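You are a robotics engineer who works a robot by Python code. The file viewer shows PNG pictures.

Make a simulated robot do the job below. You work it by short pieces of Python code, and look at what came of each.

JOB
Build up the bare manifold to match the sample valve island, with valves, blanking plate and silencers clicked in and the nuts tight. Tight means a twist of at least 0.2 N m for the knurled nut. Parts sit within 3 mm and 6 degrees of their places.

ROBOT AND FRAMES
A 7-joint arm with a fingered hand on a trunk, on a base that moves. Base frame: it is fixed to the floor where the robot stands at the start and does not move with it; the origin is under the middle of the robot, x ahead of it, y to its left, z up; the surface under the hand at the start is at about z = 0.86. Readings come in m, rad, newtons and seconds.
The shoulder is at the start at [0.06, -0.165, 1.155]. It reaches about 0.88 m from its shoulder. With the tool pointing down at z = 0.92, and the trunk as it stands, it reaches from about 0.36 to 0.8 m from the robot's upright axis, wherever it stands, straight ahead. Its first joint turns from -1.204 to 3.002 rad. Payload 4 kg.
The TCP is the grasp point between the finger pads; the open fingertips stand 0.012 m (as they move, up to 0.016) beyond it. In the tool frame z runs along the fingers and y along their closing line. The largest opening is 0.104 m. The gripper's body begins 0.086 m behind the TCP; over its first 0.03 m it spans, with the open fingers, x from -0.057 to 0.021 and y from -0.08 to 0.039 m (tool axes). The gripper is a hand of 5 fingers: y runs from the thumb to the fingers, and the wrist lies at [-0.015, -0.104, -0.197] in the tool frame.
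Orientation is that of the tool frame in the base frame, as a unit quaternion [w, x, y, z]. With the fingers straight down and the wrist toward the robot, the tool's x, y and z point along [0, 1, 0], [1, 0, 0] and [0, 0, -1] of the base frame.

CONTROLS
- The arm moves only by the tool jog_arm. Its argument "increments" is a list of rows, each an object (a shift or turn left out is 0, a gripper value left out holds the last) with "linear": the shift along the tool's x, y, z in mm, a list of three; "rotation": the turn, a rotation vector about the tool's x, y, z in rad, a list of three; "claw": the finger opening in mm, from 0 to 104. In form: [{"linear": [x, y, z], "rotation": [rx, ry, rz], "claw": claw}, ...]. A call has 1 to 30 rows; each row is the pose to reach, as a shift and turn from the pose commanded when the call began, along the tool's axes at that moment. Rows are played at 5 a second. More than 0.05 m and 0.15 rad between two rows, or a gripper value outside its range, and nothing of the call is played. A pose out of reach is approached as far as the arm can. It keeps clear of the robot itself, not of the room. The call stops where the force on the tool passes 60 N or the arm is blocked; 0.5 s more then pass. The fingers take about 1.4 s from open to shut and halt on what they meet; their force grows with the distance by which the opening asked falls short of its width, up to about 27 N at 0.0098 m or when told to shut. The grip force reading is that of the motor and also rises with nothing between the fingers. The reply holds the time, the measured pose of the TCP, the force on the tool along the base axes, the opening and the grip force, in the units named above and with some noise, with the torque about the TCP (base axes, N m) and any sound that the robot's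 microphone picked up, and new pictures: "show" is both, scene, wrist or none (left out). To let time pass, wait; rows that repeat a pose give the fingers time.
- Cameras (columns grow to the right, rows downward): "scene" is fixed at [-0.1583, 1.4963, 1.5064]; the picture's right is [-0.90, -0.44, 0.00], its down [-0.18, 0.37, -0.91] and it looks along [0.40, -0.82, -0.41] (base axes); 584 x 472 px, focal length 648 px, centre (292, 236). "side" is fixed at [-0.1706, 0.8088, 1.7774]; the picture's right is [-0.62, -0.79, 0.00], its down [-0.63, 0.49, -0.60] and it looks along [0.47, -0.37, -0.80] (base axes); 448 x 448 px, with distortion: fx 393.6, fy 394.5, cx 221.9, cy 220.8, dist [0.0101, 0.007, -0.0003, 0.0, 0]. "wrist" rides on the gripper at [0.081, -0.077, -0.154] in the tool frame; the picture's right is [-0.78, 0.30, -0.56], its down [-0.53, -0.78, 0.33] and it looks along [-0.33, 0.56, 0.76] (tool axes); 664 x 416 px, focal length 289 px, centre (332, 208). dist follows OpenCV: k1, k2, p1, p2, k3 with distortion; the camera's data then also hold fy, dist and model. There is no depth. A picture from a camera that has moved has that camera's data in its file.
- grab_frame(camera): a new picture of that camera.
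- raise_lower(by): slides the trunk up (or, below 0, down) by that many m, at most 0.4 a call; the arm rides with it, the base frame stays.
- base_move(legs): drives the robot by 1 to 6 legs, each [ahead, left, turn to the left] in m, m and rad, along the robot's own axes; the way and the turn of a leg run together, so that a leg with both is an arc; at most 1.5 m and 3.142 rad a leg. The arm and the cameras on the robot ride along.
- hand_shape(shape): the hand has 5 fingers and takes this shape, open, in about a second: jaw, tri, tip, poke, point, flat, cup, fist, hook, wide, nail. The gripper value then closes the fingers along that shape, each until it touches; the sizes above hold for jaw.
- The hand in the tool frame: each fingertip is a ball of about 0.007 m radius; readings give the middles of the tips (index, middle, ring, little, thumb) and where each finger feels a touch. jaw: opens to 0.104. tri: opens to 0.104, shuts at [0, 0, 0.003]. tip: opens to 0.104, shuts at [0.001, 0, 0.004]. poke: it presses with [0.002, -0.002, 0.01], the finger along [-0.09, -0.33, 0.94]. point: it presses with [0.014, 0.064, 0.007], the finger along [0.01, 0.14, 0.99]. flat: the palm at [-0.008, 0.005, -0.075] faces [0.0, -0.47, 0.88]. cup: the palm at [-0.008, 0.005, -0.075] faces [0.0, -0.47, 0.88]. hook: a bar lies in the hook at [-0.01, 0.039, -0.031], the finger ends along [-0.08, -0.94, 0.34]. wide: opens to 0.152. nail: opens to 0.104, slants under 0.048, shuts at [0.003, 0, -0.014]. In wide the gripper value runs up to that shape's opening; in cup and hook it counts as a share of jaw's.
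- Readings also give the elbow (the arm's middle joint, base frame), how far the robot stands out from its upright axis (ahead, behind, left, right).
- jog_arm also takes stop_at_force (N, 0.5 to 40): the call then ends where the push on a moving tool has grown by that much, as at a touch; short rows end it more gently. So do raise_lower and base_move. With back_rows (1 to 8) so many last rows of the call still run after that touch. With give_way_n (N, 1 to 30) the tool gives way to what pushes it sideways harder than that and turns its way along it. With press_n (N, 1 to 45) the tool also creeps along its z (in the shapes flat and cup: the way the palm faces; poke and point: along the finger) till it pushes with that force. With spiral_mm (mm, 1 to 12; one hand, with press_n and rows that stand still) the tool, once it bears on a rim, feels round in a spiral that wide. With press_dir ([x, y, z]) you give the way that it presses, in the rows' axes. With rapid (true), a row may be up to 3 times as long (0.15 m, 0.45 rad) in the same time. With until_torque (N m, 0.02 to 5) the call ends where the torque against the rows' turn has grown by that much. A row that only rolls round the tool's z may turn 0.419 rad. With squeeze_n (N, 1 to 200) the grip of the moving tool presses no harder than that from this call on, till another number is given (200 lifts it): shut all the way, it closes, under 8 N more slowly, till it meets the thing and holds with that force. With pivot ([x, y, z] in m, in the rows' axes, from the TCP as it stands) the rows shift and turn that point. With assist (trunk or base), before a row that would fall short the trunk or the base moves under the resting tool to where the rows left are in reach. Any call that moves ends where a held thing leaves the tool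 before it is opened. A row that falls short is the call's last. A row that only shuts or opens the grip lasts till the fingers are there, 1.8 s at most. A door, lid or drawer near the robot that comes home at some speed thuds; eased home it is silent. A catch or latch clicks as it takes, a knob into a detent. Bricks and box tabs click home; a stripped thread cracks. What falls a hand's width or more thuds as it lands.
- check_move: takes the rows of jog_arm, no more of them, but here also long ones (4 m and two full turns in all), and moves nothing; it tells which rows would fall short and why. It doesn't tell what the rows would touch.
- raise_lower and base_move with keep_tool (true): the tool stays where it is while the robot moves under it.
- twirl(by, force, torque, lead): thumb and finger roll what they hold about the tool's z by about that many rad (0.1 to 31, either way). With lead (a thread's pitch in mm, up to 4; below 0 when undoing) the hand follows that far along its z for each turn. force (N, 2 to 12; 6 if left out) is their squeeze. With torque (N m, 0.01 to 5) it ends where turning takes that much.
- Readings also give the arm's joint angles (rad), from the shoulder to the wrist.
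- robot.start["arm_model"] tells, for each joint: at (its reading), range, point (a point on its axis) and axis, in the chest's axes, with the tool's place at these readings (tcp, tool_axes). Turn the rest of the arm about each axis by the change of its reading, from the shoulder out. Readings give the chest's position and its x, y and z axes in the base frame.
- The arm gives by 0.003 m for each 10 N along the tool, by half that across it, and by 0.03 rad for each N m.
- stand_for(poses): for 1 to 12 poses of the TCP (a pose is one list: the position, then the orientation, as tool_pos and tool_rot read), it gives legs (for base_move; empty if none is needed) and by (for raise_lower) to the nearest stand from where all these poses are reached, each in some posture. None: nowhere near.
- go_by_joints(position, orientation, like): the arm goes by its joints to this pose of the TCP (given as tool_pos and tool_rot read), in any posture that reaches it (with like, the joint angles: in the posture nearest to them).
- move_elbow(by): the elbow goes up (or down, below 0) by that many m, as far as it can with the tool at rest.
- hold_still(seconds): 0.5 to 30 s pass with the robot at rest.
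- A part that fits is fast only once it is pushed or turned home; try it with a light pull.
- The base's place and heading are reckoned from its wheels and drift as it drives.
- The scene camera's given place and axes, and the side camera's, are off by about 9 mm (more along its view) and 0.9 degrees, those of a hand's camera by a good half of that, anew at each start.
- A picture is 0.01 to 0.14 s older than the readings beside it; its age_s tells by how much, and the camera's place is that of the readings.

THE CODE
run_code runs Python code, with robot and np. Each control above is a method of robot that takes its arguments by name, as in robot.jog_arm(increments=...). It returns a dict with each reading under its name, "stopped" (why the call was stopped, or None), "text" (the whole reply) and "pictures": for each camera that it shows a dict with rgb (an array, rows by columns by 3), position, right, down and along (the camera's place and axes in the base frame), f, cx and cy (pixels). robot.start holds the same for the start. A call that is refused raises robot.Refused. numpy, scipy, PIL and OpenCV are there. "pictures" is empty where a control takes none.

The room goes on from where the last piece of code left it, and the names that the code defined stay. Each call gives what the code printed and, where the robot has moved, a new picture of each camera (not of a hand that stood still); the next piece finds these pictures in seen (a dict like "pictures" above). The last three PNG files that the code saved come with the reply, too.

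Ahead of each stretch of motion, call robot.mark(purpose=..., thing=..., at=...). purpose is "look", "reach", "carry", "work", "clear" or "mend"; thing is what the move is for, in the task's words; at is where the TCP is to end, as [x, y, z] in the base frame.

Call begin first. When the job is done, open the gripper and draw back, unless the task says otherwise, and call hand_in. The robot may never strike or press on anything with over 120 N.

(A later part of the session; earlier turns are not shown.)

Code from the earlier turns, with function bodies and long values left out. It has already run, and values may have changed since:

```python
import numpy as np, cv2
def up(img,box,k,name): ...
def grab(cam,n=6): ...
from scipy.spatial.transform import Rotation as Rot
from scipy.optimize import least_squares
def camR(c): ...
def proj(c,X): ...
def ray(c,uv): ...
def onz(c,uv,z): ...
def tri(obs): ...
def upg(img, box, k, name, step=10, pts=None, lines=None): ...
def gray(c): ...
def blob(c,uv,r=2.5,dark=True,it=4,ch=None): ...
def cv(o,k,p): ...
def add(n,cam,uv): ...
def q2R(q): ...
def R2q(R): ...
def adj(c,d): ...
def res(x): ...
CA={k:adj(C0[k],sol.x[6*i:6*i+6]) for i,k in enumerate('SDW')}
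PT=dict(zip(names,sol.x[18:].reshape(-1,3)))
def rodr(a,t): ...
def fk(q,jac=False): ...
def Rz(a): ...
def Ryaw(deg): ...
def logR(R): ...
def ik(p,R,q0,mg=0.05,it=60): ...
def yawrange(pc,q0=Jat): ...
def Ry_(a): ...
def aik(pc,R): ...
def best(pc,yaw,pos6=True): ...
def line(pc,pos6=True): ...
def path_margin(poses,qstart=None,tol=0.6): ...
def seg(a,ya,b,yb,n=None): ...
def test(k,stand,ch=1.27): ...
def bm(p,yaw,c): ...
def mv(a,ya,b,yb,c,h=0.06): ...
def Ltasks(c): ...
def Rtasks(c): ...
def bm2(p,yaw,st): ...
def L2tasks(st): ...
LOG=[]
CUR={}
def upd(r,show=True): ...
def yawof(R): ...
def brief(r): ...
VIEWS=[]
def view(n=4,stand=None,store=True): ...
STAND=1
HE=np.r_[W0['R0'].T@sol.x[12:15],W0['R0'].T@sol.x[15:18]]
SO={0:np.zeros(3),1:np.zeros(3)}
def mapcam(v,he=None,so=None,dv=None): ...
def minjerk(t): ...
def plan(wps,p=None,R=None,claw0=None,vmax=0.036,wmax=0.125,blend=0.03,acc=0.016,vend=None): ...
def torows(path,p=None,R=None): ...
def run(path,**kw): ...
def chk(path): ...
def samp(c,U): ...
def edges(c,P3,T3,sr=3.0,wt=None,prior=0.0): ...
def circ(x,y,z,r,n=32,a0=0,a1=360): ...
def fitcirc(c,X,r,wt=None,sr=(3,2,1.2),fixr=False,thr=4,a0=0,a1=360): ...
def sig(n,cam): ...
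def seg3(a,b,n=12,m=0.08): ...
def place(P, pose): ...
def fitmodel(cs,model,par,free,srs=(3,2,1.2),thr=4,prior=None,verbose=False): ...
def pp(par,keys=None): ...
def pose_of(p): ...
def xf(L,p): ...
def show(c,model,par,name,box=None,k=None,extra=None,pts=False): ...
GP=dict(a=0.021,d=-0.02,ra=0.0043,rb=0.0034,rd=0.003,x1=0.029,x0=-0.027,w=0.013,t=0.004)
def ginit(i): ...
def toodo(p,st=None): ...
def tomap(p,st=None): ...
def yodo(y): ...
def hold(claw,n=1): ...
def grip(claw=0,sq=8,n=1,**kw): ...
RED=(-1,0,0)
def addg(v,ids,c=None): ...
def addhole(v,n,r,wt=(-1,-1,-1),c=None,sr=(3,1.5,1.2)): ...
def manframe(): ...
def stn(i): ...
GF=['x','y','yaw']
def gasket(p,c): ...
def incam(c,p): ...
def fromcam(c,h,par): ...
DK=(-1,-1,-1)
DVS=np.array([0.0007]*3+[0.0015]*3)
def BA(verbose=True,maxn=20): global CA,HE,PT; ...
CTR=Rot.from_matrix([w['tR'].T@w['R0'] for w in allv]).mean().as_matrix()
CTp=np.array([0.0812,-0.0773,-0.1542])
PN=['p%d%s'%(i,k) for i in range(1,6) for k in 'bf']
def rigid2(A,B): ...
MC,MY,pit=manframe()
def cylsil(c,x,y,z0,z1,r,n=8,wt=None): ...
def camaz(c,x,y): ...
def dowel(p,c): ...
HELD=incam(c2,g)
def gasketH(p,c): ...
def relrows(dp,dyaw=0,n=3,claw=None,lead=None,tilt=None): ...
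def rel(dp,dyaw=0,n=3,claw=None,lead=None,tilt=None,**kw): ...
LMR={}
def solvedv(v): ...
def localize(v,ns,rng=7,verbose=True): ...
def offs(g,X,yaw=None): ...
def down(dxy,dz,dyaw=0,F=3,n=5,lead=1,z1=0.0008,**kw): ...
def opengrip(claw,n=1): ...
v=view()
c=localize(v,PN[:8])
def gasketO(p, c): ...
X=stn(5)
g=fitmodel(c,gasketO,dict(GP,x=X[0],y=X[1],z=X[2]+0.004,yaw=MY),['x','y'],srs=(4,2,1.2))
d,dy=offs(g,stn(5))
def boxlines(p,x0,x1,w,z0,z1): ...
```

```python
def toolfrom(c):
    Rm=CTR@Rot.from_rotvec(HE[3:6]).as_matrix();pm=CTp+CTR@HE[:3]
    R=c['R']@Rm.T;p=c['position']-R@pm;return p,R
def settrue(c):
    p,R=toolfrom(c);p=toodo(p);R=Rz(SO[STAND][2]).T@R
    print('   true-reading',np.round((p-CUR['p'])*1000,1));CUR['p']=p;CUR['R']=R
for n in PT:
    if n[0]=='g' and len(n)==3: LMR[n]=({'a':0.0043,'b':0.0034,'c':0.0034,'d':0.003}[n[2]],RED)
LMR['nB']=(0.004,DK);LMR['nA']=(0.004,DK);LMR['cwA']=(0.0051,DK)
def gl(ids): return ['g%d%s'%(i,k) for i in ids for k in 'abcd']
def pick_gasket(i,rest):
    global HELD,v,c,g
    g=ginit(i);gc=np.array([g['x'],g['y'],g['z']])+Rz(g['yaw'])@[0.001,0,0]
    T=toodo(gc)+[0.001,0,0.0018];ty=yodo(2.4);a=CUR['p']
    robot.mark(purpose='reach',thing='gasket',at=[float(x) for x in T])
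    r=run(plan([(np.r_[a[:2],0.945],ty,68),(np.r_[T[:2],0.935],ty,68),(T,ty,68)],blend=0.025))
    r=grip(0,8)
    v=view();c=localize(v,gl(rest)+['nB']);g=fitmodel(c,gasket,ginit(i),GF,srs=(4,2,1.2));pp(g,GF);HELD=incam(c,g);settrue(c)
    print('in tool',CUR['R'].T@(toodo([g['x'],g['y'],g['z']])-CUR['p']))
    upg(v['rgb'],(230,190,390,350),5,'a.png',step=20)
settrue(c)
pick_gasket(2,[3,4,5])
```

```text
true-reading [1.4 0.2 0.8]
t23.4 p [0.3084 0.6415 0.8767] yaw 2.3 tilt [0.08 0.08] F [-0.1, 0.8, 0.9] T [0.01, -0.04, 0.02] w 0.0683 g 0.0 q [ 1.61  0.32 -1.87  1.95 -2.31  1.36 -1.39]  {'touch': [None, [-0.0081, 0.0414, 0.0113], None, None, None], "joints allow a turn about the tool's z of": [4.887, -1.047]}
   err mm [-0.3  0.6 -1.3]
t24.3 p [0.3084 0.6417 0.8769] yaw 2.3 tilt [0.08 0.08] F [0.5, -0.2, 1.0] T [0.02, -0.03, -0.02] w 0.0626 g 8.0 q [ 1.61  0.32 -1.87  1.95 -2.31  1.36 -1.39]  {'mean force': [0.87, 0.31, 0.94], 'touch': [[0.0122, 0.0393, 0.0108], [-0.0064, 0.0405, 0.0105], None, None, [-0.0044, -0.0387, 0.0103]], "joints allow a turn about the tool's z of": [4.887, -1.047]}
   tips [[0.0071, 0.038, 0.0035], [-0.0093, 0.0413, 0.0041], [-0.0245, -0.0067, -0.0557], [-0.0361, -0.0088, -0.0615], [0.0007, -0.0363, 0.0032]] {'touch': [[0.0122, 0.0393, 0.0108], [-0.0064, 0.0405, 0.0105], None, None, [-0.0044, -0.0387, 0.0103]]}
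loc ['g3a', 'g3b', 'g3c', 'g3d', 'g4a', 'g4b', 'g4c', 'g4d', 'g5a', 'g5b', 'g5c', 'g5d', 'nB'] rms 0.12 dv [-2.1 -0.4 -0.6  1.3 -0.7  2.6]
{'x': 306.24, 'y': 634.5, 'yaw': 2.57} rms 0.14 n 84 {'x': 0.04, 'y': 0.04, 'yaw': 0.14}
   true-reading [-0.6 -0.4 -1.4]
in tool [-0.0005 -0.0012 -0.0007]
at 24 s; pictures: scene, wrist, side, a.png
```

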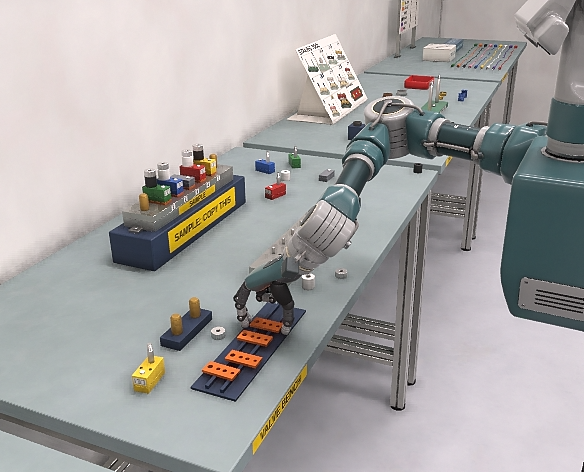

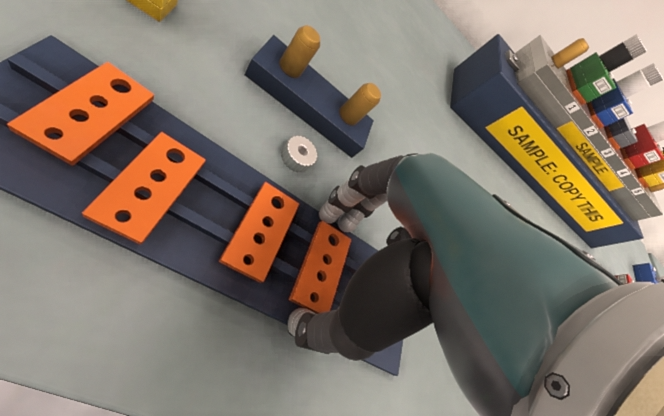

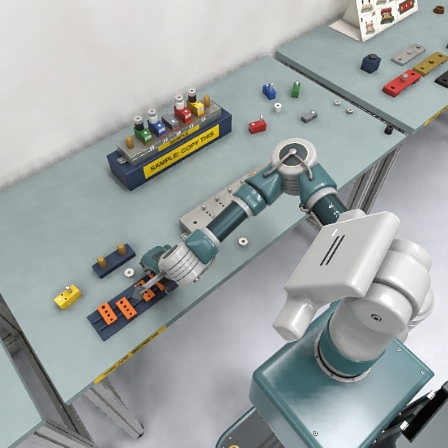

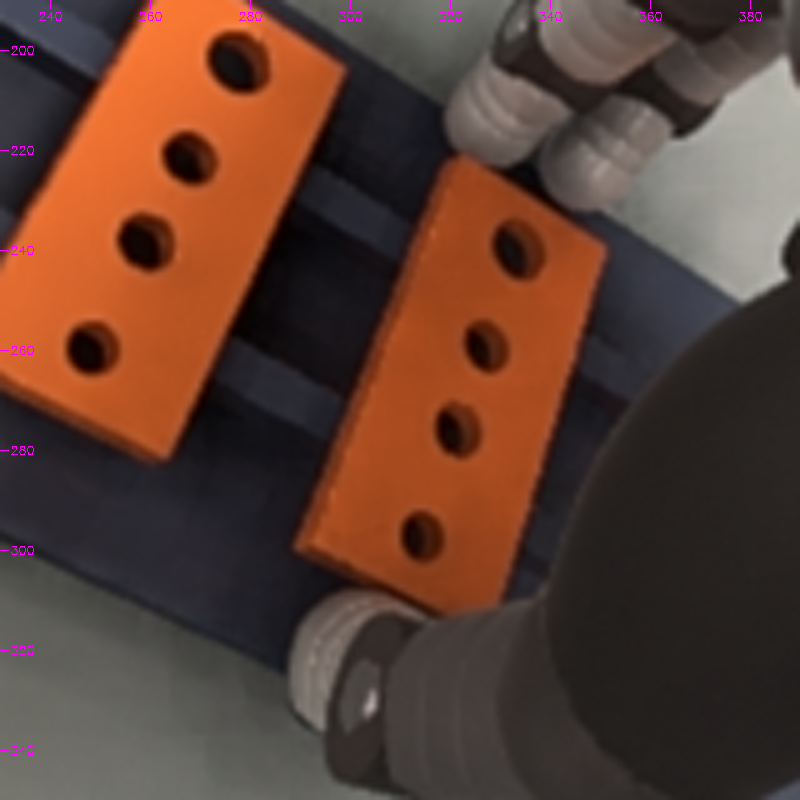

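```python
robot.mark(purpose='mend',thing='gasket',at=[float(x) for x in CUR['p']+[0,0,0.003]])
L=[float(x) for x in CUR['R'].T@[0,0,2.8]]
r=upd(robot.jog_arm(increments=[{'linear':L,'claw':67},{'linear':L,'claw':67},{'linear':L,'claw':0}],squeeze_n=8));CUR['claw']=0
v=view();c=localize(v,gl([3,4,5])+['nB']);g=fitmodel(c,gasket,ginit(2),GF,srs=(4,2,1.2));pp(g,GF);HELD=incam(c,g);settrue(c)
print('in tool',CUR['R'].T@(toodo([g['x'],g['y'],g['z']])-CUR['p']),r['fingertips'])
upg(v['rgb'],(230,190,390,350),5,'a.png',step=20)
```

```text
t26.0 p [0.3084 0.6414 0.8794] yaw 2.3 tilt [0. 0.] F [-0.4, 0.4, 0.2] T [-0.02, 0.05, -0.01] w 0.0518 g 7.6 q [ 1.61  0.32 -1.86  1.95 -2.3   1.36 -1.39]  {'mean force': [0.01, 0.04, 0.03], 'touch': [[0.0085, 0.0275, 0.004], [-0.0073, 0.0274, 0.0039], None, None, [0.0002, -0.0286, 0.0027]], "joints allow a turn about the tool's z of": [4.887, -1.047]}
loc ['g3a', 'g3b', 'g3c', 'g3d', 'g4a', 'g4b', 'g4c', 'g4d', 'g5a', 'g5b', 'g5c', 'g5d', 'nB'] rms 0.10 dv [-1.   0.   0.6  0.4 -0.3  1.1]
{'x': 306.72, 'y': 634.46, 'yaw': 1.74} rms 0.13 n 84 {'x': 0.04, 'y': 0.04, 'yaw': 0.14}
   true-reading [-0.6 -0.6 -1.3]
in tool [-0.0001 -0.0007  0.0019] [[0.009, 0.0333, 0.0043], [-0.0078, 0.0335, 0.0037], [-0.0257, -0.0065, -0.0571], [-0.0356, -0.008, -0.0648], [0.0002, -0.0336, 0.0035]]
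at 26 s; pictures: scene, wrist, side, a.png
```

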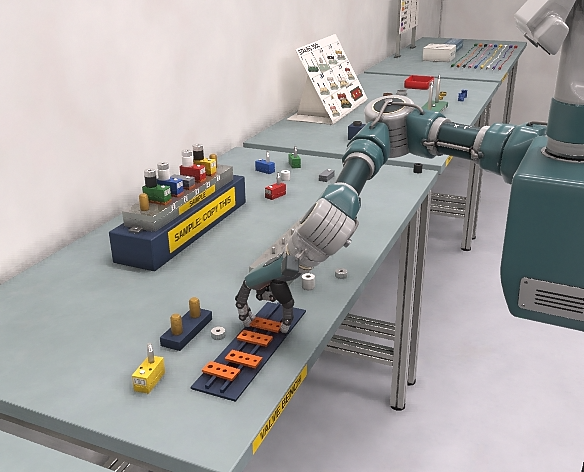

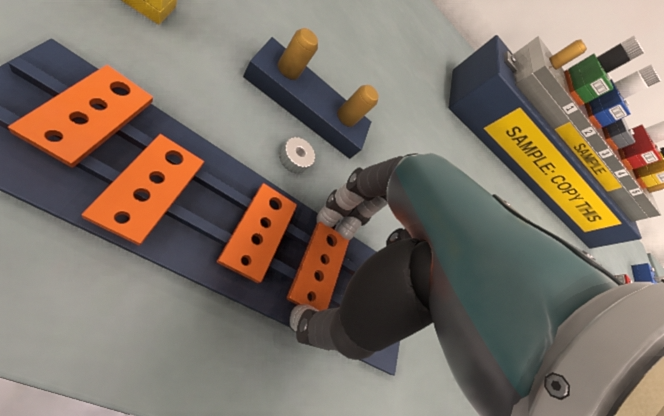

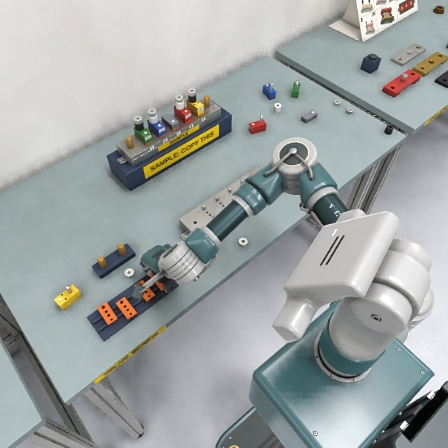

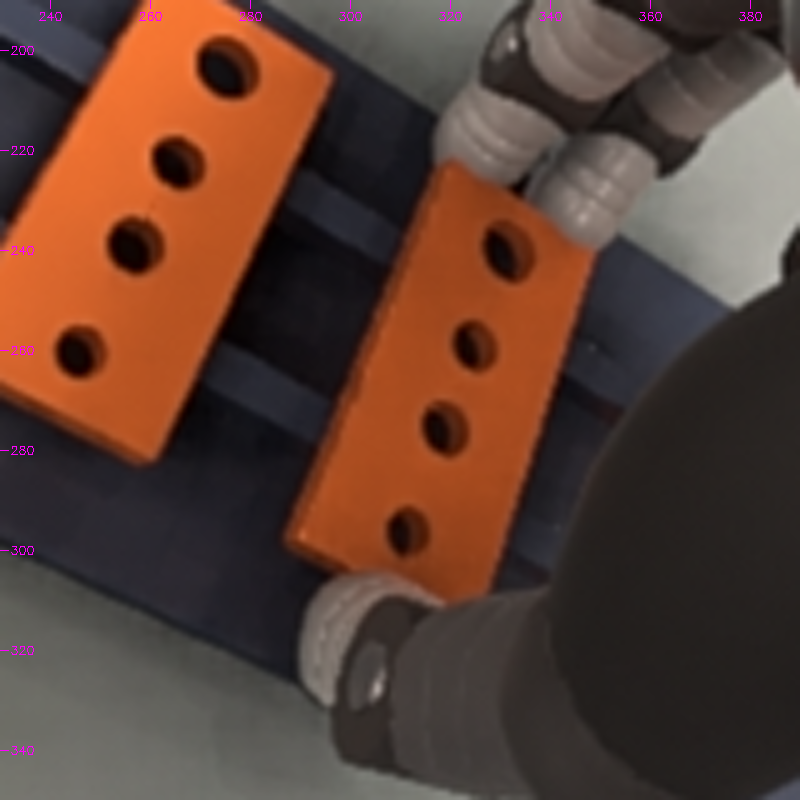

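```python
def held_in_tool(c,g):
    p,R=toolfrom(c);return R.T@(np.array([g['x'],g['y'],g['z']])-p),np.degrees(g['yaw'])-yawof(R)
LMR['hL']=(0.005,DK);LMR['hR']=(0.005,DK)
def carry_gasket(i,lm):
    global v,c,g,d,dy
    o,oy=held_in_tool(c,g);ty=yodo(np.degrees(MY))-oy
    T=toodo(stn(i)+[0,0,0.0215])-Ryaw(ty)@o;a=CUR['p']
    robot.mark(purpose='carry',thing='gasket',at=[float(T[0]),float(T[1]),float(T[2]-0.012)])
    r=run(plan([(np.r_[a[:2],0.94],ty),(np.r_[T[:2],0.94],ty),(T,ty)],blend=0.02))
    v=view();c=localize(v,lm);g=fitmodel(c,gasket,fromcam(c,HELD,GP),GF);d,dy=offs(g,stn(i))
    show(c,gasket,g,'a.png',box=(230,190,390,350),k=5)
carry_gasket(4,PN[:6])
```

```text
t29.6 p [0.3969 0.273  0.9239] yaw 3.2 tilt [ 0.25 -0.4 ] F [0.3, 0.5, -0.5] T [0.01, -0.04, 0.0] w 0.0508 g 8.0 q [ 1.74  1.18 -1.89  1.78 -1.96  0.87 -2.43]  {'touch': [[0.0094, 0.0282, 0.0043], [-0.008, 0.027, 0.0037], None, None, [0.0002, -0.0285, 0.0027]], "joints allow a turn about the tool's z of": [5.76, -0.175]}
   err mm [1.3 2.5 4.9]
loc ['p1b', 'p1f', 'p2b', 'p2f', 'p3b', 'p3f'] rms 0.04 dv [ 0.2  0.1  0.6  0.2 -0.1  1.1]
   off mm [ 1.65  1.69 25.29] yaw 0.30 tilt [-0.5 -0.1] rms 0.14 n 84
at 30 s; pictures: scene, wrist, side, a.png
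```

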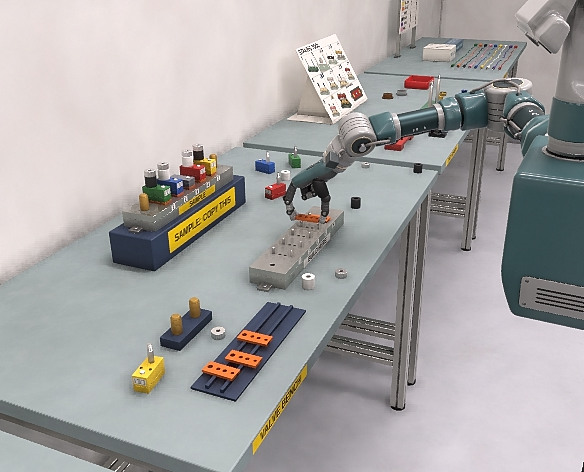

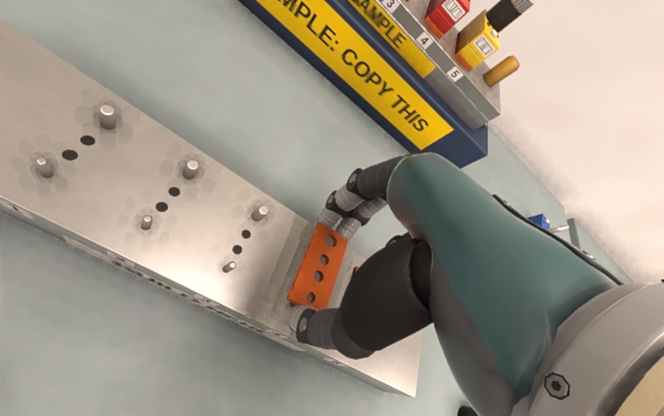

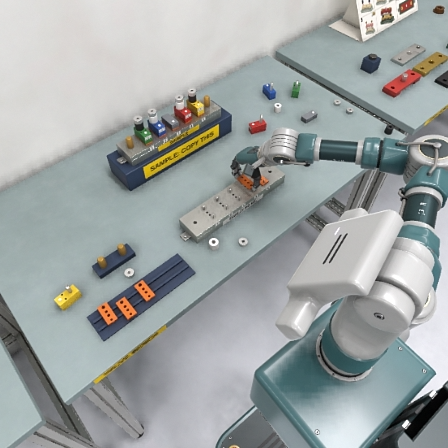

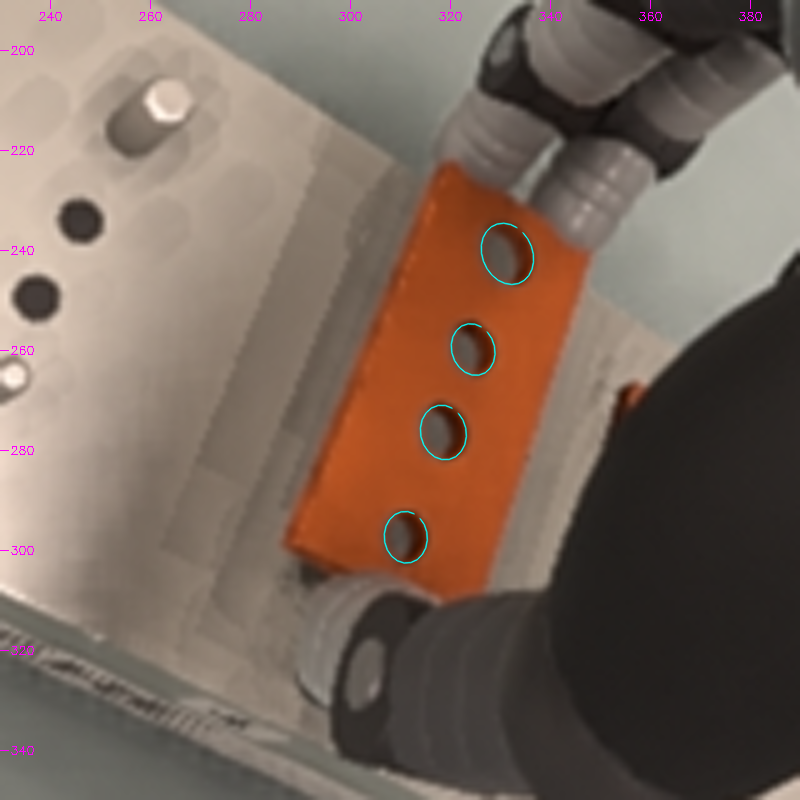

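```python
CMD={'p':CUR['p'].copy(),'R':CUR['R'].copy(),'k':1}
CMD['R']=Rot.from_rotvec(0.6*logR(Ryaw(3.0)@CUR['R'].T)).as_matrix()@CUR['R'];CMD['k']=2
def jog(rows,contact=False,**kw):
    r=upd(robot.jog_arm(increments=rows,**kw));l=rows[-1]
    CMD['p']=CMD['p']+CMD['R']@np.array(l.get('linear',[0,0,0]))/1000;CMD['R']=CMD['R']@Rot.from_rotvec(l.get('rotation',[0,0,0])).as_matrix()
    for x in rows[::-1]:
        if 'claw' in x: CUR['claw']=x['claw'];break
    big=np.linalg.norm(l.get('linear',[0,0,0]))>30
    e=logR(CUR['R']@CMD['R'].T)
    if np.linalg.norm(e)>0.03 and r['stopped']: CMD['R']=CUR['R'].copy();CMD['k']=1
    elif big and not contact:
        CMD['k']=min(CMD['k']+1,6);CMD['R']=Rot.from_rotvec(e/CMD['k']).as_matrix()@CMD['R']
    if r['stopped'] or 'press_n' in kw or 'give_way_n' in kw: CMD['p']=CUR['p'].copy()
    elif not contact: CMD['p']+=0.3*(CUR['p']-CMD['p'])
    CUR['yaw']+=(yawof(CUR['R'])-CUR['yaw']+180)%360-180
    return r
def go(wps,kw={},**pk):
    path=plan(wps,p=CMD['p'],R=CMD['R'],**pk);rows=torows(path,CMD['p'],CMD['R']);assert len(rows)<=30,len(rows)
    y=path[-1][3];r=jog(rows,**kw)
    if not r['stopped']: CUR['yaw']=y+((yawof(CUR['R'])-y+180)%360-180)
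    print('   err mm',np.round((CUR['p']-path[-1][0])*1000,1));return r
def chkgo(wps,**pk):
    path=plan(wps,p=CMD['p'],R=CMD['R'],**pk);print(len(path),robot.check_move(increments=torows(path,CMD['p'],CMD['R'])[:30])['text'])
def settrue(c):
    p,R=toolfrom(c);p=toodo(p);R=Rz(SO[STAND][2]).T@R
    print('   true-reading',np.round((p-CUR['p'])*1000,1),'true-cmd',np.round((p-CMD['p'])*1000,1),np.round(np.degrees(logR(R@CMD['R'].T)),2));CUR['p']=p;CUR['R']=R;CMD['p']+=0.5*(p-CMD['p'])
def rel(dp,dyaw=0,n=3,claw=None,lead=None,tilt=None,**kw):
    a=CUR['p'].copy();r=jog(relrows(dp,dyaw,n,claw,lead,tilt),**kw)
    print('   asked',np.round(np.array(dp)*1000,1),'moved',np.round((CUR['p']-a)*1000,1));return r
def down(dxy,dz,dyaw=0,F=3,n=5,z1=0.0008,**kw):
    R=CUR['R'];rows=[]
    zs=np.r_[z1,np.linspace(z1,dz,n+1)[1:]]
    for z in zs: rows.append({'linear':[float(x) for x in R.T@[dxy[0],dxy[1],-z]*1000],'rotation':[float(x) for x in R.T@[0,0,np.radians(dyaw)]]})
    a=CUR['p'].copy();r=jog(rows,stop_at_force=F,**kw);print('   asked',np.round(np.r_[dxy,-dz]*1000,1),'moved',np.round((CUR['p']-a)*1000,1));return r
def grip(claw=0,sq=8,n=1,**kw):
    r=jog(hold(claw,n),squeeze_n=sq,**kw);print('   tips',r['fingertips']);return r
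def opengrip(claw,n=1): return jog(hold(claw,n))
def brief(r):
    R=q2R(r['tool_rot'])
    ex={k:v for k,v in r.items() if k not in ('stopped','text','time','tool_pos','tool_rot','force','ft_torque','width','grasp_force','shape','fingertips','joint angles','elbow','trunk travel left (down, up)','robot x, y, heading','stands out','chest position','chest axes','pictures','arm_model') and not k.startswith('stopped in')}
    ex={(k if not k.startswith('joints allow') else 'turn'):a for k,a in ex.items()}
    print('t%.1f'%r['time'],'p',np.array(r['tool_pos']),'yaw %.1f'%yawof(R),'tilt',np.round(np.degrees(R[:2,2]),2),'F',r['force'],'T',r['ft_torque'],'w',r['width'],'g',r['grasp_force'],'q',np.round(r['joint angles'],2),'STOP:%s'%r['stopped'][:150] if r['stopped'] else '',ex if ex else '')
def look_g(i,lm):
    global v,c,g,d,dy
    v=view();c=localize(v,lm);g=fitmodel(c,gasket,fromcam(c,HELD,GP),GF);d,dy=offs(g,stn(i))
def thread_gasket(i,lm):
    if d[2]>0.0215 or np.hypot(*d[:2])>0.0012:
        rel([-d[0],-d[1],min(0,0.0195-d[2])],-dy,n=3,lead=2);look_g(i,lm)
    r=down(-d[:2]*0.7,d[2]-0.0065,-dy*0.7,F=3,n=5);look_g(i,lm)
    upg(v['rgb'],(230,190,390,350),5,'b.png',step=20)
thread_gasket(4,PN[:6])
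```

```text
t30.4 p [0.3941 0.2691 0.9165] yaw 2.5 tilt [ 0.09 -0.4 ] F [0.2, 0.6, -0.1] T [-0.01, 0.0, 0.01] w 0.0508 g 8.1 q [ 1.73  1.18 -1.89  1.78 -1.98  0.86 -2.41]  {'touch': [[0.0088, 0.0261, 0.0035], [-0.0078, 0.0274, 0.0046], None, None, [0.0005, -0.0289, 0.0026]], 'turn': [5.76, -0.175]}
   asked [-1.6 -1.7 -5.8] moved [-2.8 -3.9 -7.4]
loc ['p1b', 'p1f', 'p2b', 'p2f', 'p3b', 'p3f'] rms 0.02 dv [-0.4  0.6  0.5  0.6  0.1  0.7]
   off mm [-0.39 -0.9  19.43] yaw -0.22 tilt [-0.4 -0.1] rms 0.16 n 84
t32.2 p [0.3953 0.2698 0.9062] yaw 3.1 tilt [ 0.09 -0.4 ] F [-0.4, -1.2, -0.1] T [0.01, -0.01, 0.06] w 0.0508 g 8.3 q [ 1.71  1.18 -1.89  1.77 -1.99  0.84 -2.42] STOP:stopped in row 6: the force on the tool changed by as much as was asked; the commanded pose now lies on the row's line, as far along as the tool got {'touch': [[0.0088, 0.0263, 0.0033], [-0.0082, 0.027, 0.0034], None, None, [0.0002, -0.0295, 0.0039]], 'turn': [5.76, -0.175]}
   asked [  0.3   0.6 -12.9] moved [  1.2   0.7 -10.3]
loc ['p1b', 'p1f', 'p2b', 'p2f', 'p3b', 'p3f'] rms 0.03 dv [-0.1 -0.4  0.7  0.1  0.   1.7]
   off mm [-0.25 -0.24 10.7 ] yaw 0.64 tilt [-0.4 -0.1] rms 0.28 n 74
at 32 s; pictures: scene, wrist, side, b.png
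```

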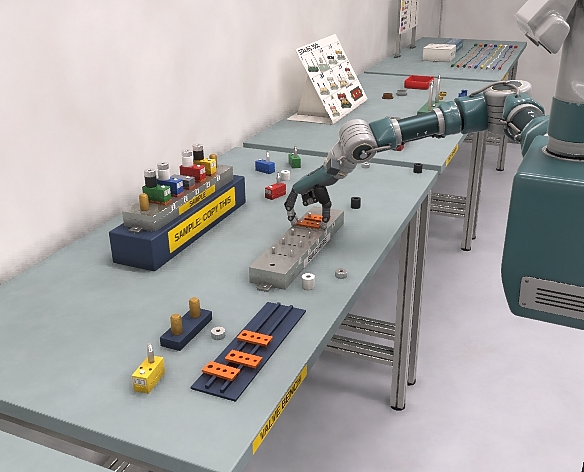

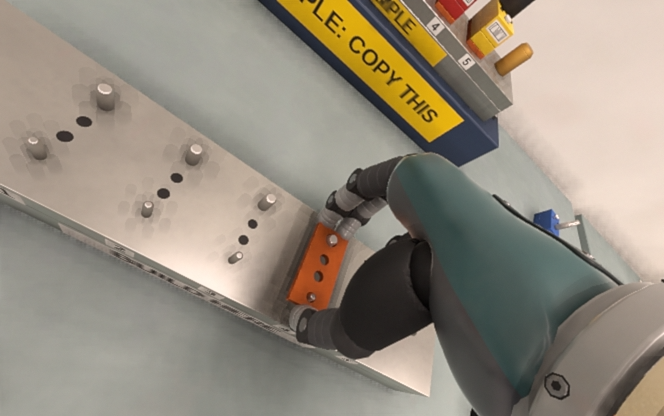

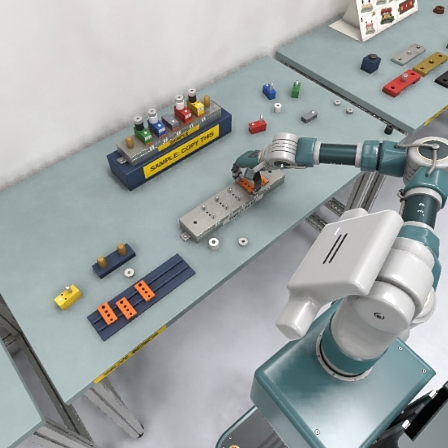

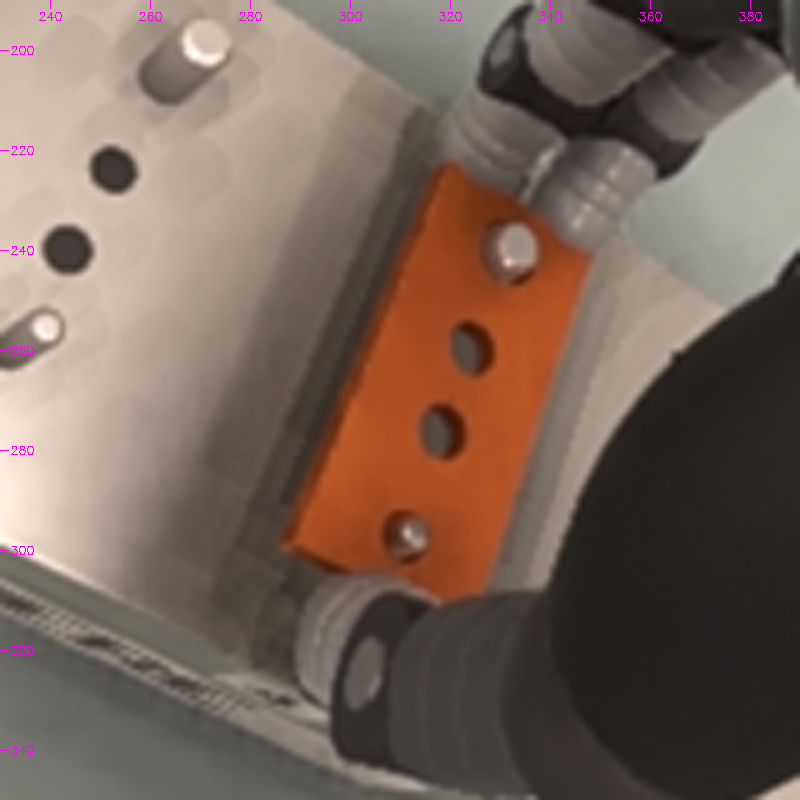

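```python
def release_gasket(i,lm):
    global v,c,g
    robot.mark(purpose='clear',thing='gasket',at=[float(x) for x in CUR['p']+[0,0,0.03]])
    opengrip(68);v=view();c=localize(v,lm);settrue(c)
    X=stn(i);g=fitmodel(c,gasketO,dict(GP,x=X[0],y=X[1],z=X[2]+0.004,yaw=MY),['x','y'],srs=(4,2,1.2));d,dy=offs(g,X)
    show(c,gasket,dict(GP,x=X[0],y=X[1],z=X[2]+0.004,yaw=MY),'b.png',extra=boxlines(dict(x=X[0],y=X[1],z=X[2],yaw=MY),-0.027,0.029,0.013,0,0.004),k=5)
    return np.hypot(*d[:2])<0.0016 and g['_n']>30
def pick_gasket(i,lm):
    global HELD,v,c,g
    g=ginit(i);gc=np.array([g['x'],g['y'],g['z']])+Rz(g['yaw'])@[0.001,0,0]
    T=toodo(gc)+[0.0007,0,0.0036];ty=yodo(2.4);a=CUR['p']
    robot.mark(purpose='reach',thing='gasket',at=[float(x) for x in T])
    r=go([(np.r_[a[:2],0.945],ty,68),(np.r_[T[:2],0.935],ty,68),(T+[0,0,0.006],ty,68)],blend=0.025)
    v=view();c=localize(v,gl([i])+lm);settrue(c)
    rel(T-CUR['p'],0,n=2)
    r=grip(0,8)
    v=view();c=localize(v,lm);g=fitmodel(c,gasket,ginit(i),GF,srs=(4,2,1.2));pp(g,GF);HELD=incam(c,g);settrue(c)
    print('in tool',held_in_tool(c,g))
    upg(v['rgb'],(230,190,390,350),5,'a.png',step=20)
    return 0.048<r['width']<0.055
def carry_gasket(i,lm):
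    o,oy=held_in_tool(c,g);ty=yodo(np.degrees(MY))-oy
    T=toodo(stn(i)+[0,0,0.022])-Ryaw(ty)@o;a=CUR['p']
    robot.mark(purpose='carry',thing='gasket',at=[float(T[0]),float(T[1]),float(T[2]-0.012)])
    r=go([(np.r_[a[:2],0.94],ty),(np.r_[T[:2],0.94],ty),(T,ty)],blend=0.02)
    look_g(i,lm)
    show(c,gasket,g,'c.png',box=(230,190,390,350),k=5)
if release_gasket(4,PN[:6]):
    if pick_gasket(3,gl([4,5])+['nB']):
        carry_gasket(3,PN[:4])
```

```text
t33.7 p [0.3951 0.2686 0.9069] yaw 3.1 tilt [ 0.01 -0.32] F [0.7, -0.1, -0.1] T [0.01, -0.04, -0.03] w 0.0689 g 0.1 q [ 1.7   1.18 -1.89  1.77 -1.99  0.84 -2.42]  {'mean force': [0.04, -0.08, 0.26], 'turn': [5.76, -0.175]}
loc ['p1b', 'p1f', 'p2b', 'p2f', 'p3b', 'p3f'] rms 0.04 dv [ 0.3 -0.9  1.3  0.6 -0.   1. ]
   true-reading [0.5 0.8 0.2] true-cmd [ 0.3 -0.   0.7] [-0.1   0.07  0.21]
   off mm [ 0.08 -0.43  4.  ] yaw 0.00 tilt [0. 0.] rms 0.14 n 40
t37.5 p [0.3054 0.6888 0.8861] yaw 2.6 tilt [-0.16 -0.17] F [0.5, 0.1, -0.1] T [0.0, -0.01, -0.03] w 0.0685 g 0.2 q [ 1.6   0.19 -1.82  1.85 -2.27  1.41 -1.39]  {'turn': [4.887, -1.047]}
   err mm [-2.1  2.3  0.3]
loc ['g3a', 'g3b', 'g3c', 'g3d', 'g4a', 'g4b', 'g4c', 'g4d', 'g5a', 'g5b', 'g5c', 'g5d'] rms 0.09 dv [-0.1 -0.9 -0.8  0.3 -0.3  0.2]
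   true-reading [-0.  -0.3 -1.3] true-cmd [-1.5  1.3 -1.1] [-0.26  0.16  0.05]
t38.5 p [0.309  0.6869 0.8823] yaw 2.6 tilt [-0.16 -0.17] F [-0.5, -0.2, -0.3] T [0.03, -0.01, -0.02] w 0.0685 g 0.0 q [ 1.59  0.2  -1.83  1.85 -2.28  1.4  -1.4 ]  {'turn': [4.887, -1.047]}
   asked [ 2.1 -1.9 -5. ] moved [ 3.6 -1.6 -2.5]
t40.8 p [0.3095 0.6868 0.8821] yaw 2.6 tilt [-0.16 -0.17] F [0.1, 0.4, 1.6] T [0.0, 0.04, 0.02] w 0.0499 g 8.3 q [ 1.59  0.2  -1.83  1.84 -2.28  1.4  -1.4 ]  {'mean force': [0.09, -0.18, 0.78], 'touch': [[0.0091, 0.0261, 0.0036], [-0.0082, 0.0254, 0.0043], None, None, [-0.0001, -0.0307, 0.0048]], 'turn': [4.887, -1.047]}
   tips [[0.0086, 0.0307, 0.0041], [-0.0085, 0.0313, 0.0039], [-0.025, -0.0058, -0.0648], [-0.0361, -0.0075, -0.0693], [-0.0001, -0.0346, 0.0026]]
loc ['g4a', 'g4b', 'g4c', 'g4d', 'g5a', 'g5b', 'g5c', 'g5d'] rms 0.09 dv [-0.7 -0.2 -0.1 -0.8  0.8  1.2]
{'x': 306.16, 'y': 680.21, 'yaw': 2.69} rms 0.14 n 84 {'x': 0.04, 'y': 0.04, 'yaw': 0.15}
   true-reading [-0.4 -1.3 -1.9] true-cmd [ 0.3 -0.8 -1.1] [-0.23  0.16  0.02]
in tool (array([ 0.0011, -0.0026,  0.004 ]), np.float64(0.2594375184500821))
t42.8 p [0.3405 0.5528 0.9388] yaw 2.1 tilt [-0.24 -0.25] F [-0.2, -0.5, 0.1] T [0.01, -0.03, -0.02] w 0.0211 g 0.0 q [ 1.7   0.6  -1.78  2.01 -2.18  1.31 -1.64] STOP:stopped in row 8: the held thing left the tool; the commanded pose is now the measured one {'turn': [5.236, -0.873]}
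   err mm [-54.8 233.5  17.3]
Traceback (most recent call last):
  File "code27", line 40, in localize
    e=solvedv(v);c=mapcam(v,dv=v['dv'])
  File "code27", line 22, in solvedv
    so=least_squares(f,v.get('dv',np.zeros(6)),x_scale=1e-3,loss='soft_l1',f_scale=2);v['dv']=so.x
  File "code27", line 21, in <lambda>
    f=lambda d:np.r_[d/DVS/1.5,((proj(mapcam(v,dv=d),X)-U)/0.15).ravel()]
                                 ~~~~^^^^^^^^^^^^^^^^^^
  File "code3", line 10, in proj
    q=(X-c['position'])@R
       ~^~~~~~~~~~~~~~
ValueError: operands could not be broadcast together with shapes (1,0) (3,)
at 43 s; pictures: scene, wrist, side, b.png, a.png
```

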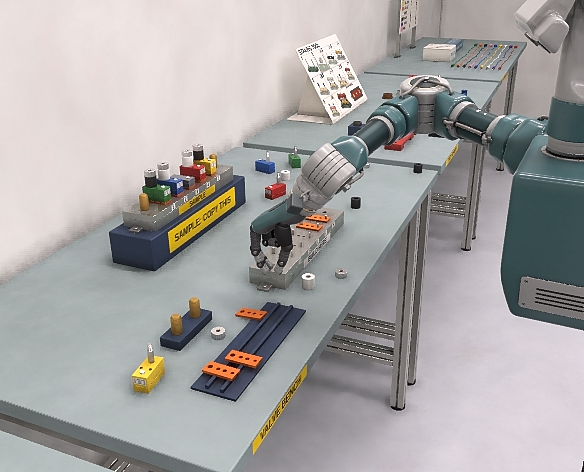

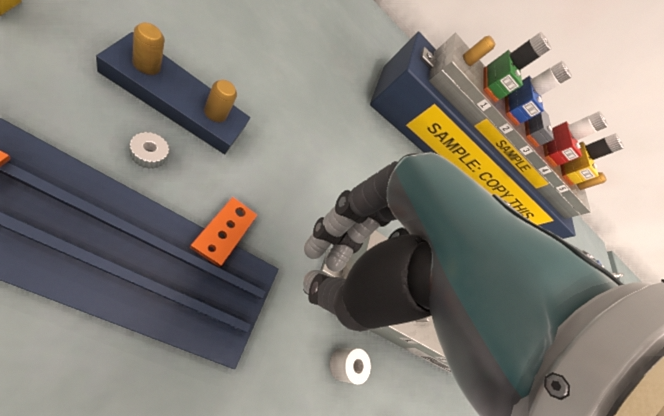

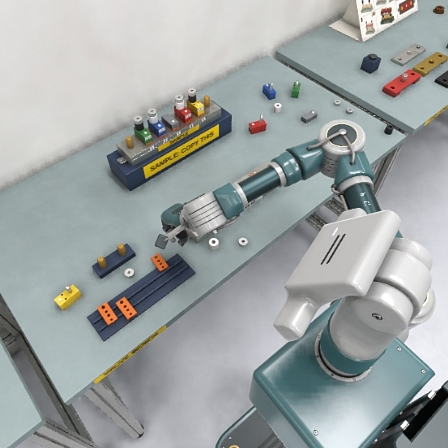

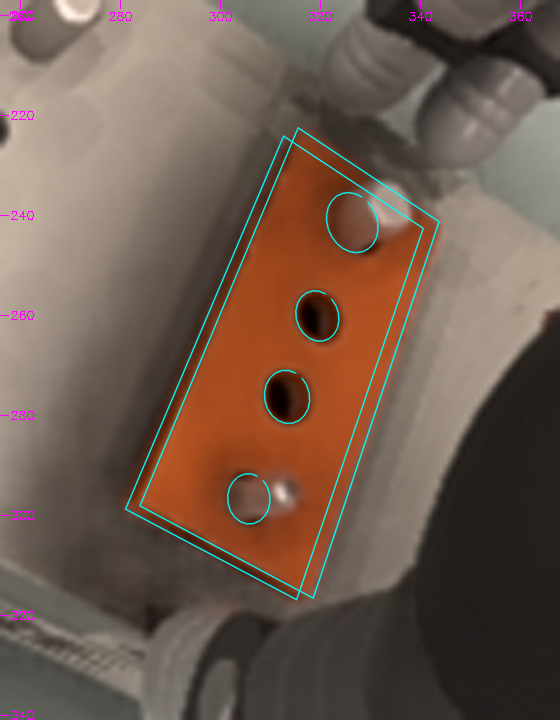

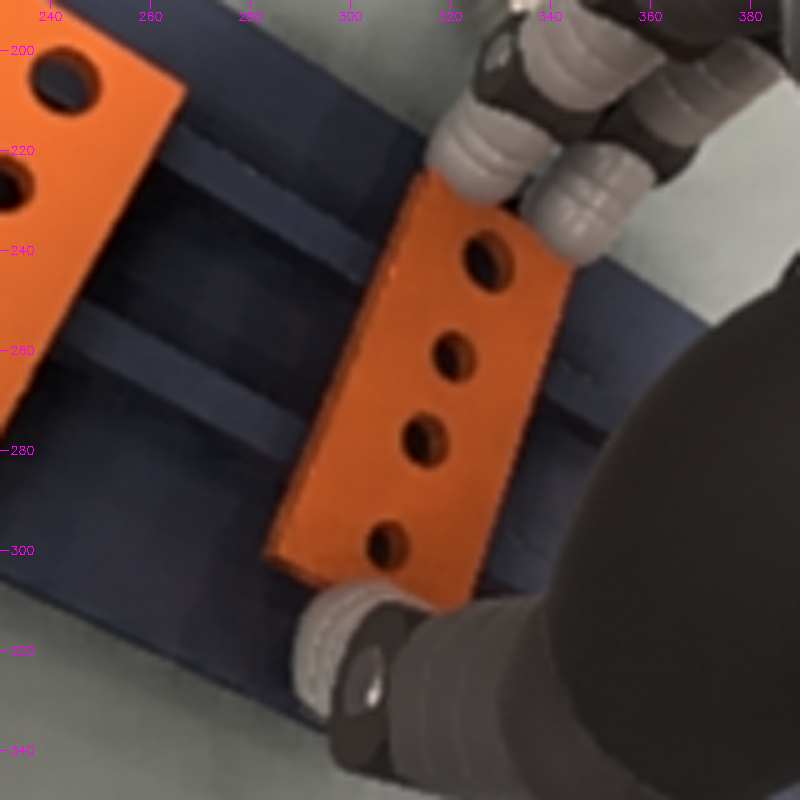

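```python
VIEWS.pop()
print(r['text'] if False else LOG[-1]['text'])
CMD['p']=CUR['p'].copy();CMD['R']=CUR['R'].copy();CMD['k']=1
v=view();c=localize(v,['nB','cwA']);
S1=grab('scene',3);D1=grab('side',3)
def fixcam(k,G):
    cc=dict(CA[k]);cc['avg']=G['avg'];cc['rgb']=G['rgb'];return cc
cs,cd=fixcam('S',S1),fixcam('D',D1)
upg(v['rgb'],(170,180,290,300),8,'a.png')
upg(S1['rgb'],(215,290,305,345),12,'b.png')
upg(D1['rgb'],(135,240,205,290),14,'c.png')
```

```text
time: 42.8
tool_pos: [0.3405, 0.5528, 0.9388]
tool_rot: [0.0, 0.694, 0.72, -0.003]
force: [-0.2, -0.5, 0.1]
ft_torque: [0.01, -0.03, -0.02]
width: 0.0211
grasp_force: 0.0
shape: tri
fingertips: [[0.009, 0.0174, 0.0037], [-0.0091, 0.0172, 0.0039], [-0.0253, -0.0071, -0.0558], [-0.0363, -0.008, -0.0623], [-0.0004, -0.0192, 0.0031]]
joint angles: [1.703, 0.6, -1.784, 2.011, -2.185, 1.307, -1.642]
elbow: [0.16, 0.2303, 1.1937]
joints allow a turn about the tool's z of: [5.236, -0.873]
trunk travel left (down, up): [-0.653, 0.257]
robot x, y, heading: [-0.1873, 0.572, -0.01]
stands out: [0.587, 0.24, 0.24, 0.41]
chest position: [-0.1848, 0.5715, 1.1589]
chest axes: [[1.0, -0.0052, -0.003], [0.0052, 1.0, 0.0009], [0.003, -0.0009, 1.0]]
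stopped in row 8: the held thing left the tool; the commanded pose is now the measured one
loc ['nB', 'cwA'] rms 0.01 dv [-1.1 -0.7  0.5 -0.6  0.4  0.5]
at 43 s; pictures: a.png, b.png, c.png
```

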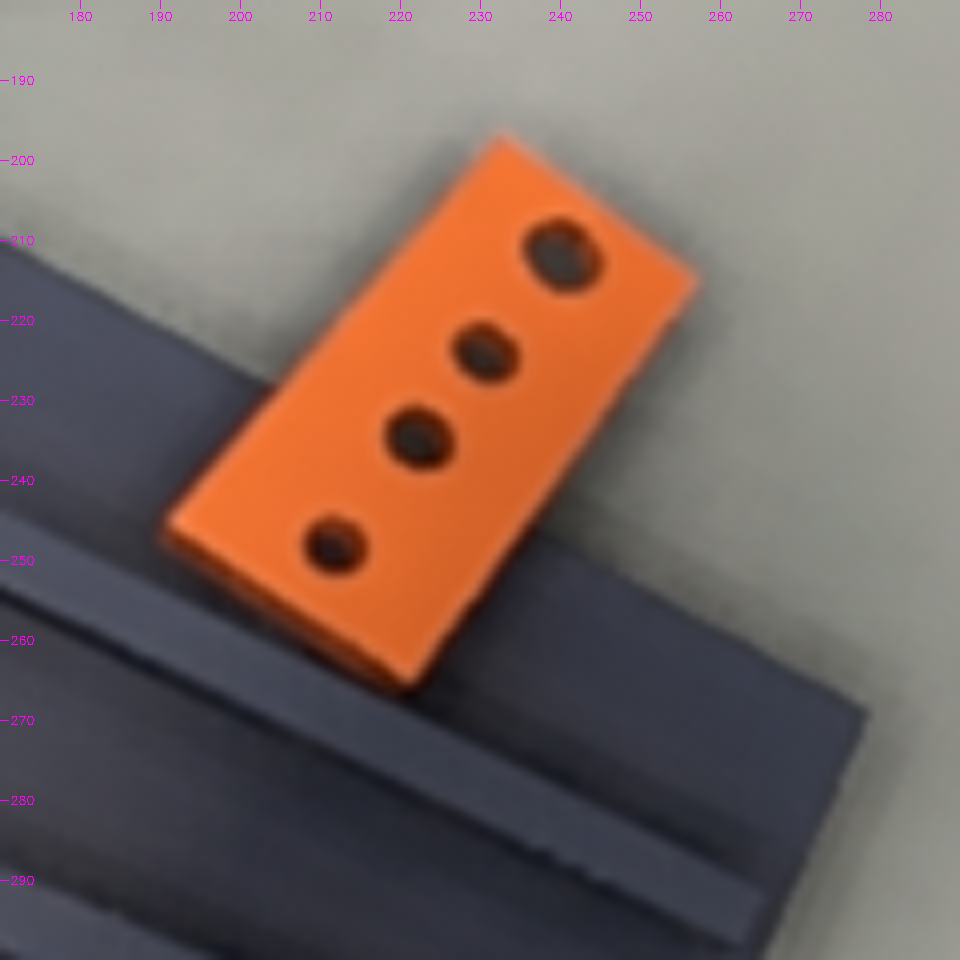

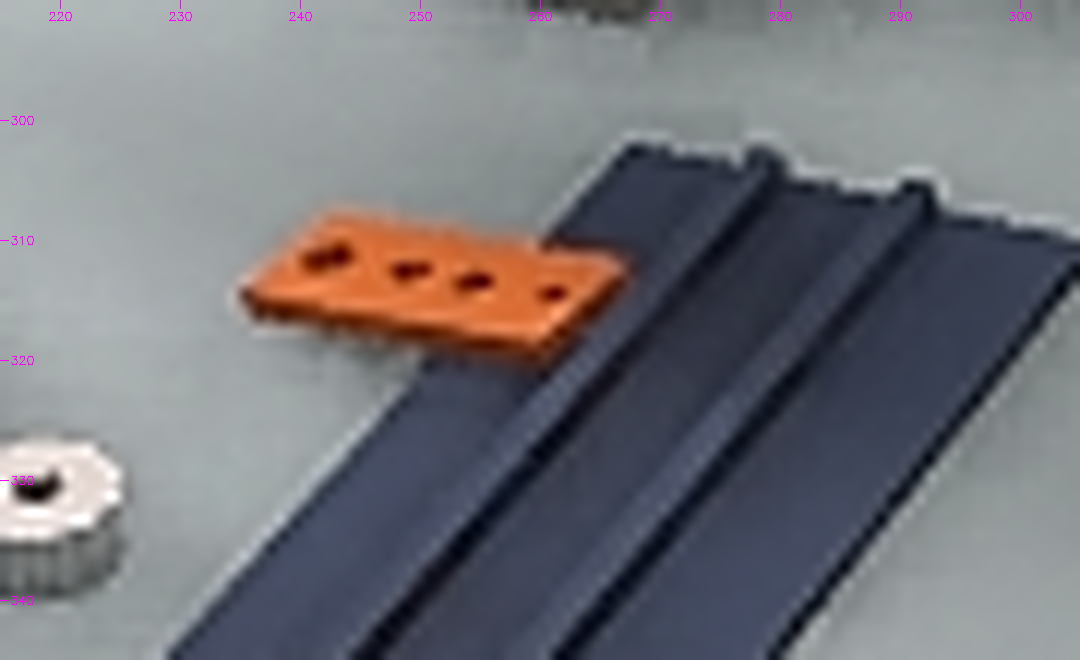

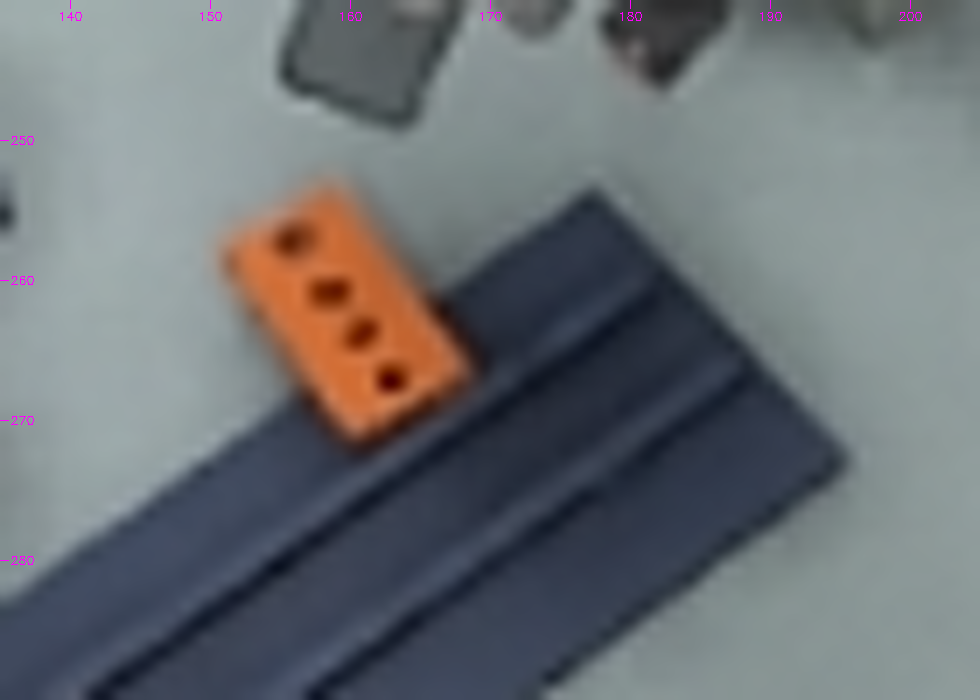

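```python
hw=[cv((170,180),8,p) for p in[(563,256),(486,353),(420,438),(335,546)]]
hs=[blob(cs,cv((215,290),12,p),r=2.6,ch=0) for p in[(328,256),(410,270),(475,281),(552,293)]]
hd=[blob(cd,cv((135,240),14,p),r=2.0,ch=0) for p in[(293,239),(329,291),(361,333),(391,379)]]
Hs=[]
for k,a,b,e in zip('abcd',hw,hs,hd):
    f=fitcirc(c,onz(c,a,0.868),{'a':0.0043,'b':0.0034,'c':0.0034,'d':0.003}[k],wt=RED);a=proj(c,f[0])[0]
    X,er=tri([(c,a),(cs,b),(cd,e)]);Hs.append(X);print(k,X,np.round(np.ravel(er),1))
Hs=np.array(Hs);u=Hs[0]-Hs[3];print(np.linalg.norm(u),np.degrees(np.arctan2(u[1],u[0])),np.degrees(np.arcsin(u[2]/np.linalg.norm(u))))
def gasketF(p,c):
    L=[circ(p['a'],0,0,p['ra'],24)+(RED,),circ(0.006,0,0,p['rb'],20)+(RED,),circ(-0.006,0,0,p['rb'],20)+(RED,),circ(p['d'],0,0,p['rd'],20)+(RED,)]
    x1,x0,w=p['x1'],p['x0'],p['w']
    for a,b in (((x1,-w),(x1,w)),((x1,w),(x0,w)),((x0,w),(x0,-w)),((x0,-w),(x1,-w))): L.append(seg3(a+(0,),b+(0,),14)+((1,0,0),))
    return xf(L,p)
m=(Hs[1]+Hs[2])/2
g=fitmodel(c,gasketF,dict(GP,x=m[0],y=m[1],z=m[2],yaw=np.arctan2(u[1],u[0]),rx=0,ry=0.08),['x','y','z','yaw','rx','ry'],prior={'z':(m[2],0.0005),'rx':(0,0.02)});pp(g,['x','y','z','yaw','rx','ry']);GD=g
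show(c,gasketF,g,'a.png')
# tray and rail
print('tray BR corner',onz(c,cv((170,180),8,(868,712)),0.8640),'edge',onz(c,cv((170,180),8,(0,238)),0.8640))
for z in(0.872,): print('rail back edge',onz(c,cv((170,180),8,(0,512)),z),onz(c,cv((170,180),8,(764,893)),z),'front',onz(c,cv((170,180),8,(0,585)),z),onz(c,cv((170,180),8,(738,943)),z))
```

```text
a [0.3771 0.6018 0.8655] [ 0.3 -0.4 -0.  -0.1  0.1  0.2]
b [0.3618 0.6031 0.8677] [-0.1  0.1 -0.1 -0.   0.  -0. ]
c [0.3499 0.6038 0.8692] [ 0.1  0.4  0.   0.  -0.1 -0. ]
d [0.3355 0.6045 0.8683] [-0.8  2.3 -2.2 -1.   0.7  0.7]
0.04183441112688859 -3.646023225732919 -3.752446585364253
{'x': 356.03, 'y': 603.52, 'z': 868.48, 'yaw': -4.66, 'rx': -0.95, 'ry': 7.92} rms 0.20 n 142 {'x': 0.17, 'y': 0.05, 'z': 0.43, 'yaw': 0.14, 'rx': 0.78, 'ry': 0.26}
tray BR corner [0.3517 0.549  0.864 ] edge [0.3479 0.6454 0.864 ]
rail back edge [0.3241 0.6304 0.872 ] [0.3276 0.5529 0.872 ] front [0.3188 0.6268 0.872 ] [0.3222 0.5531 0.872 ]
at 43 s; pictures: a.png
```

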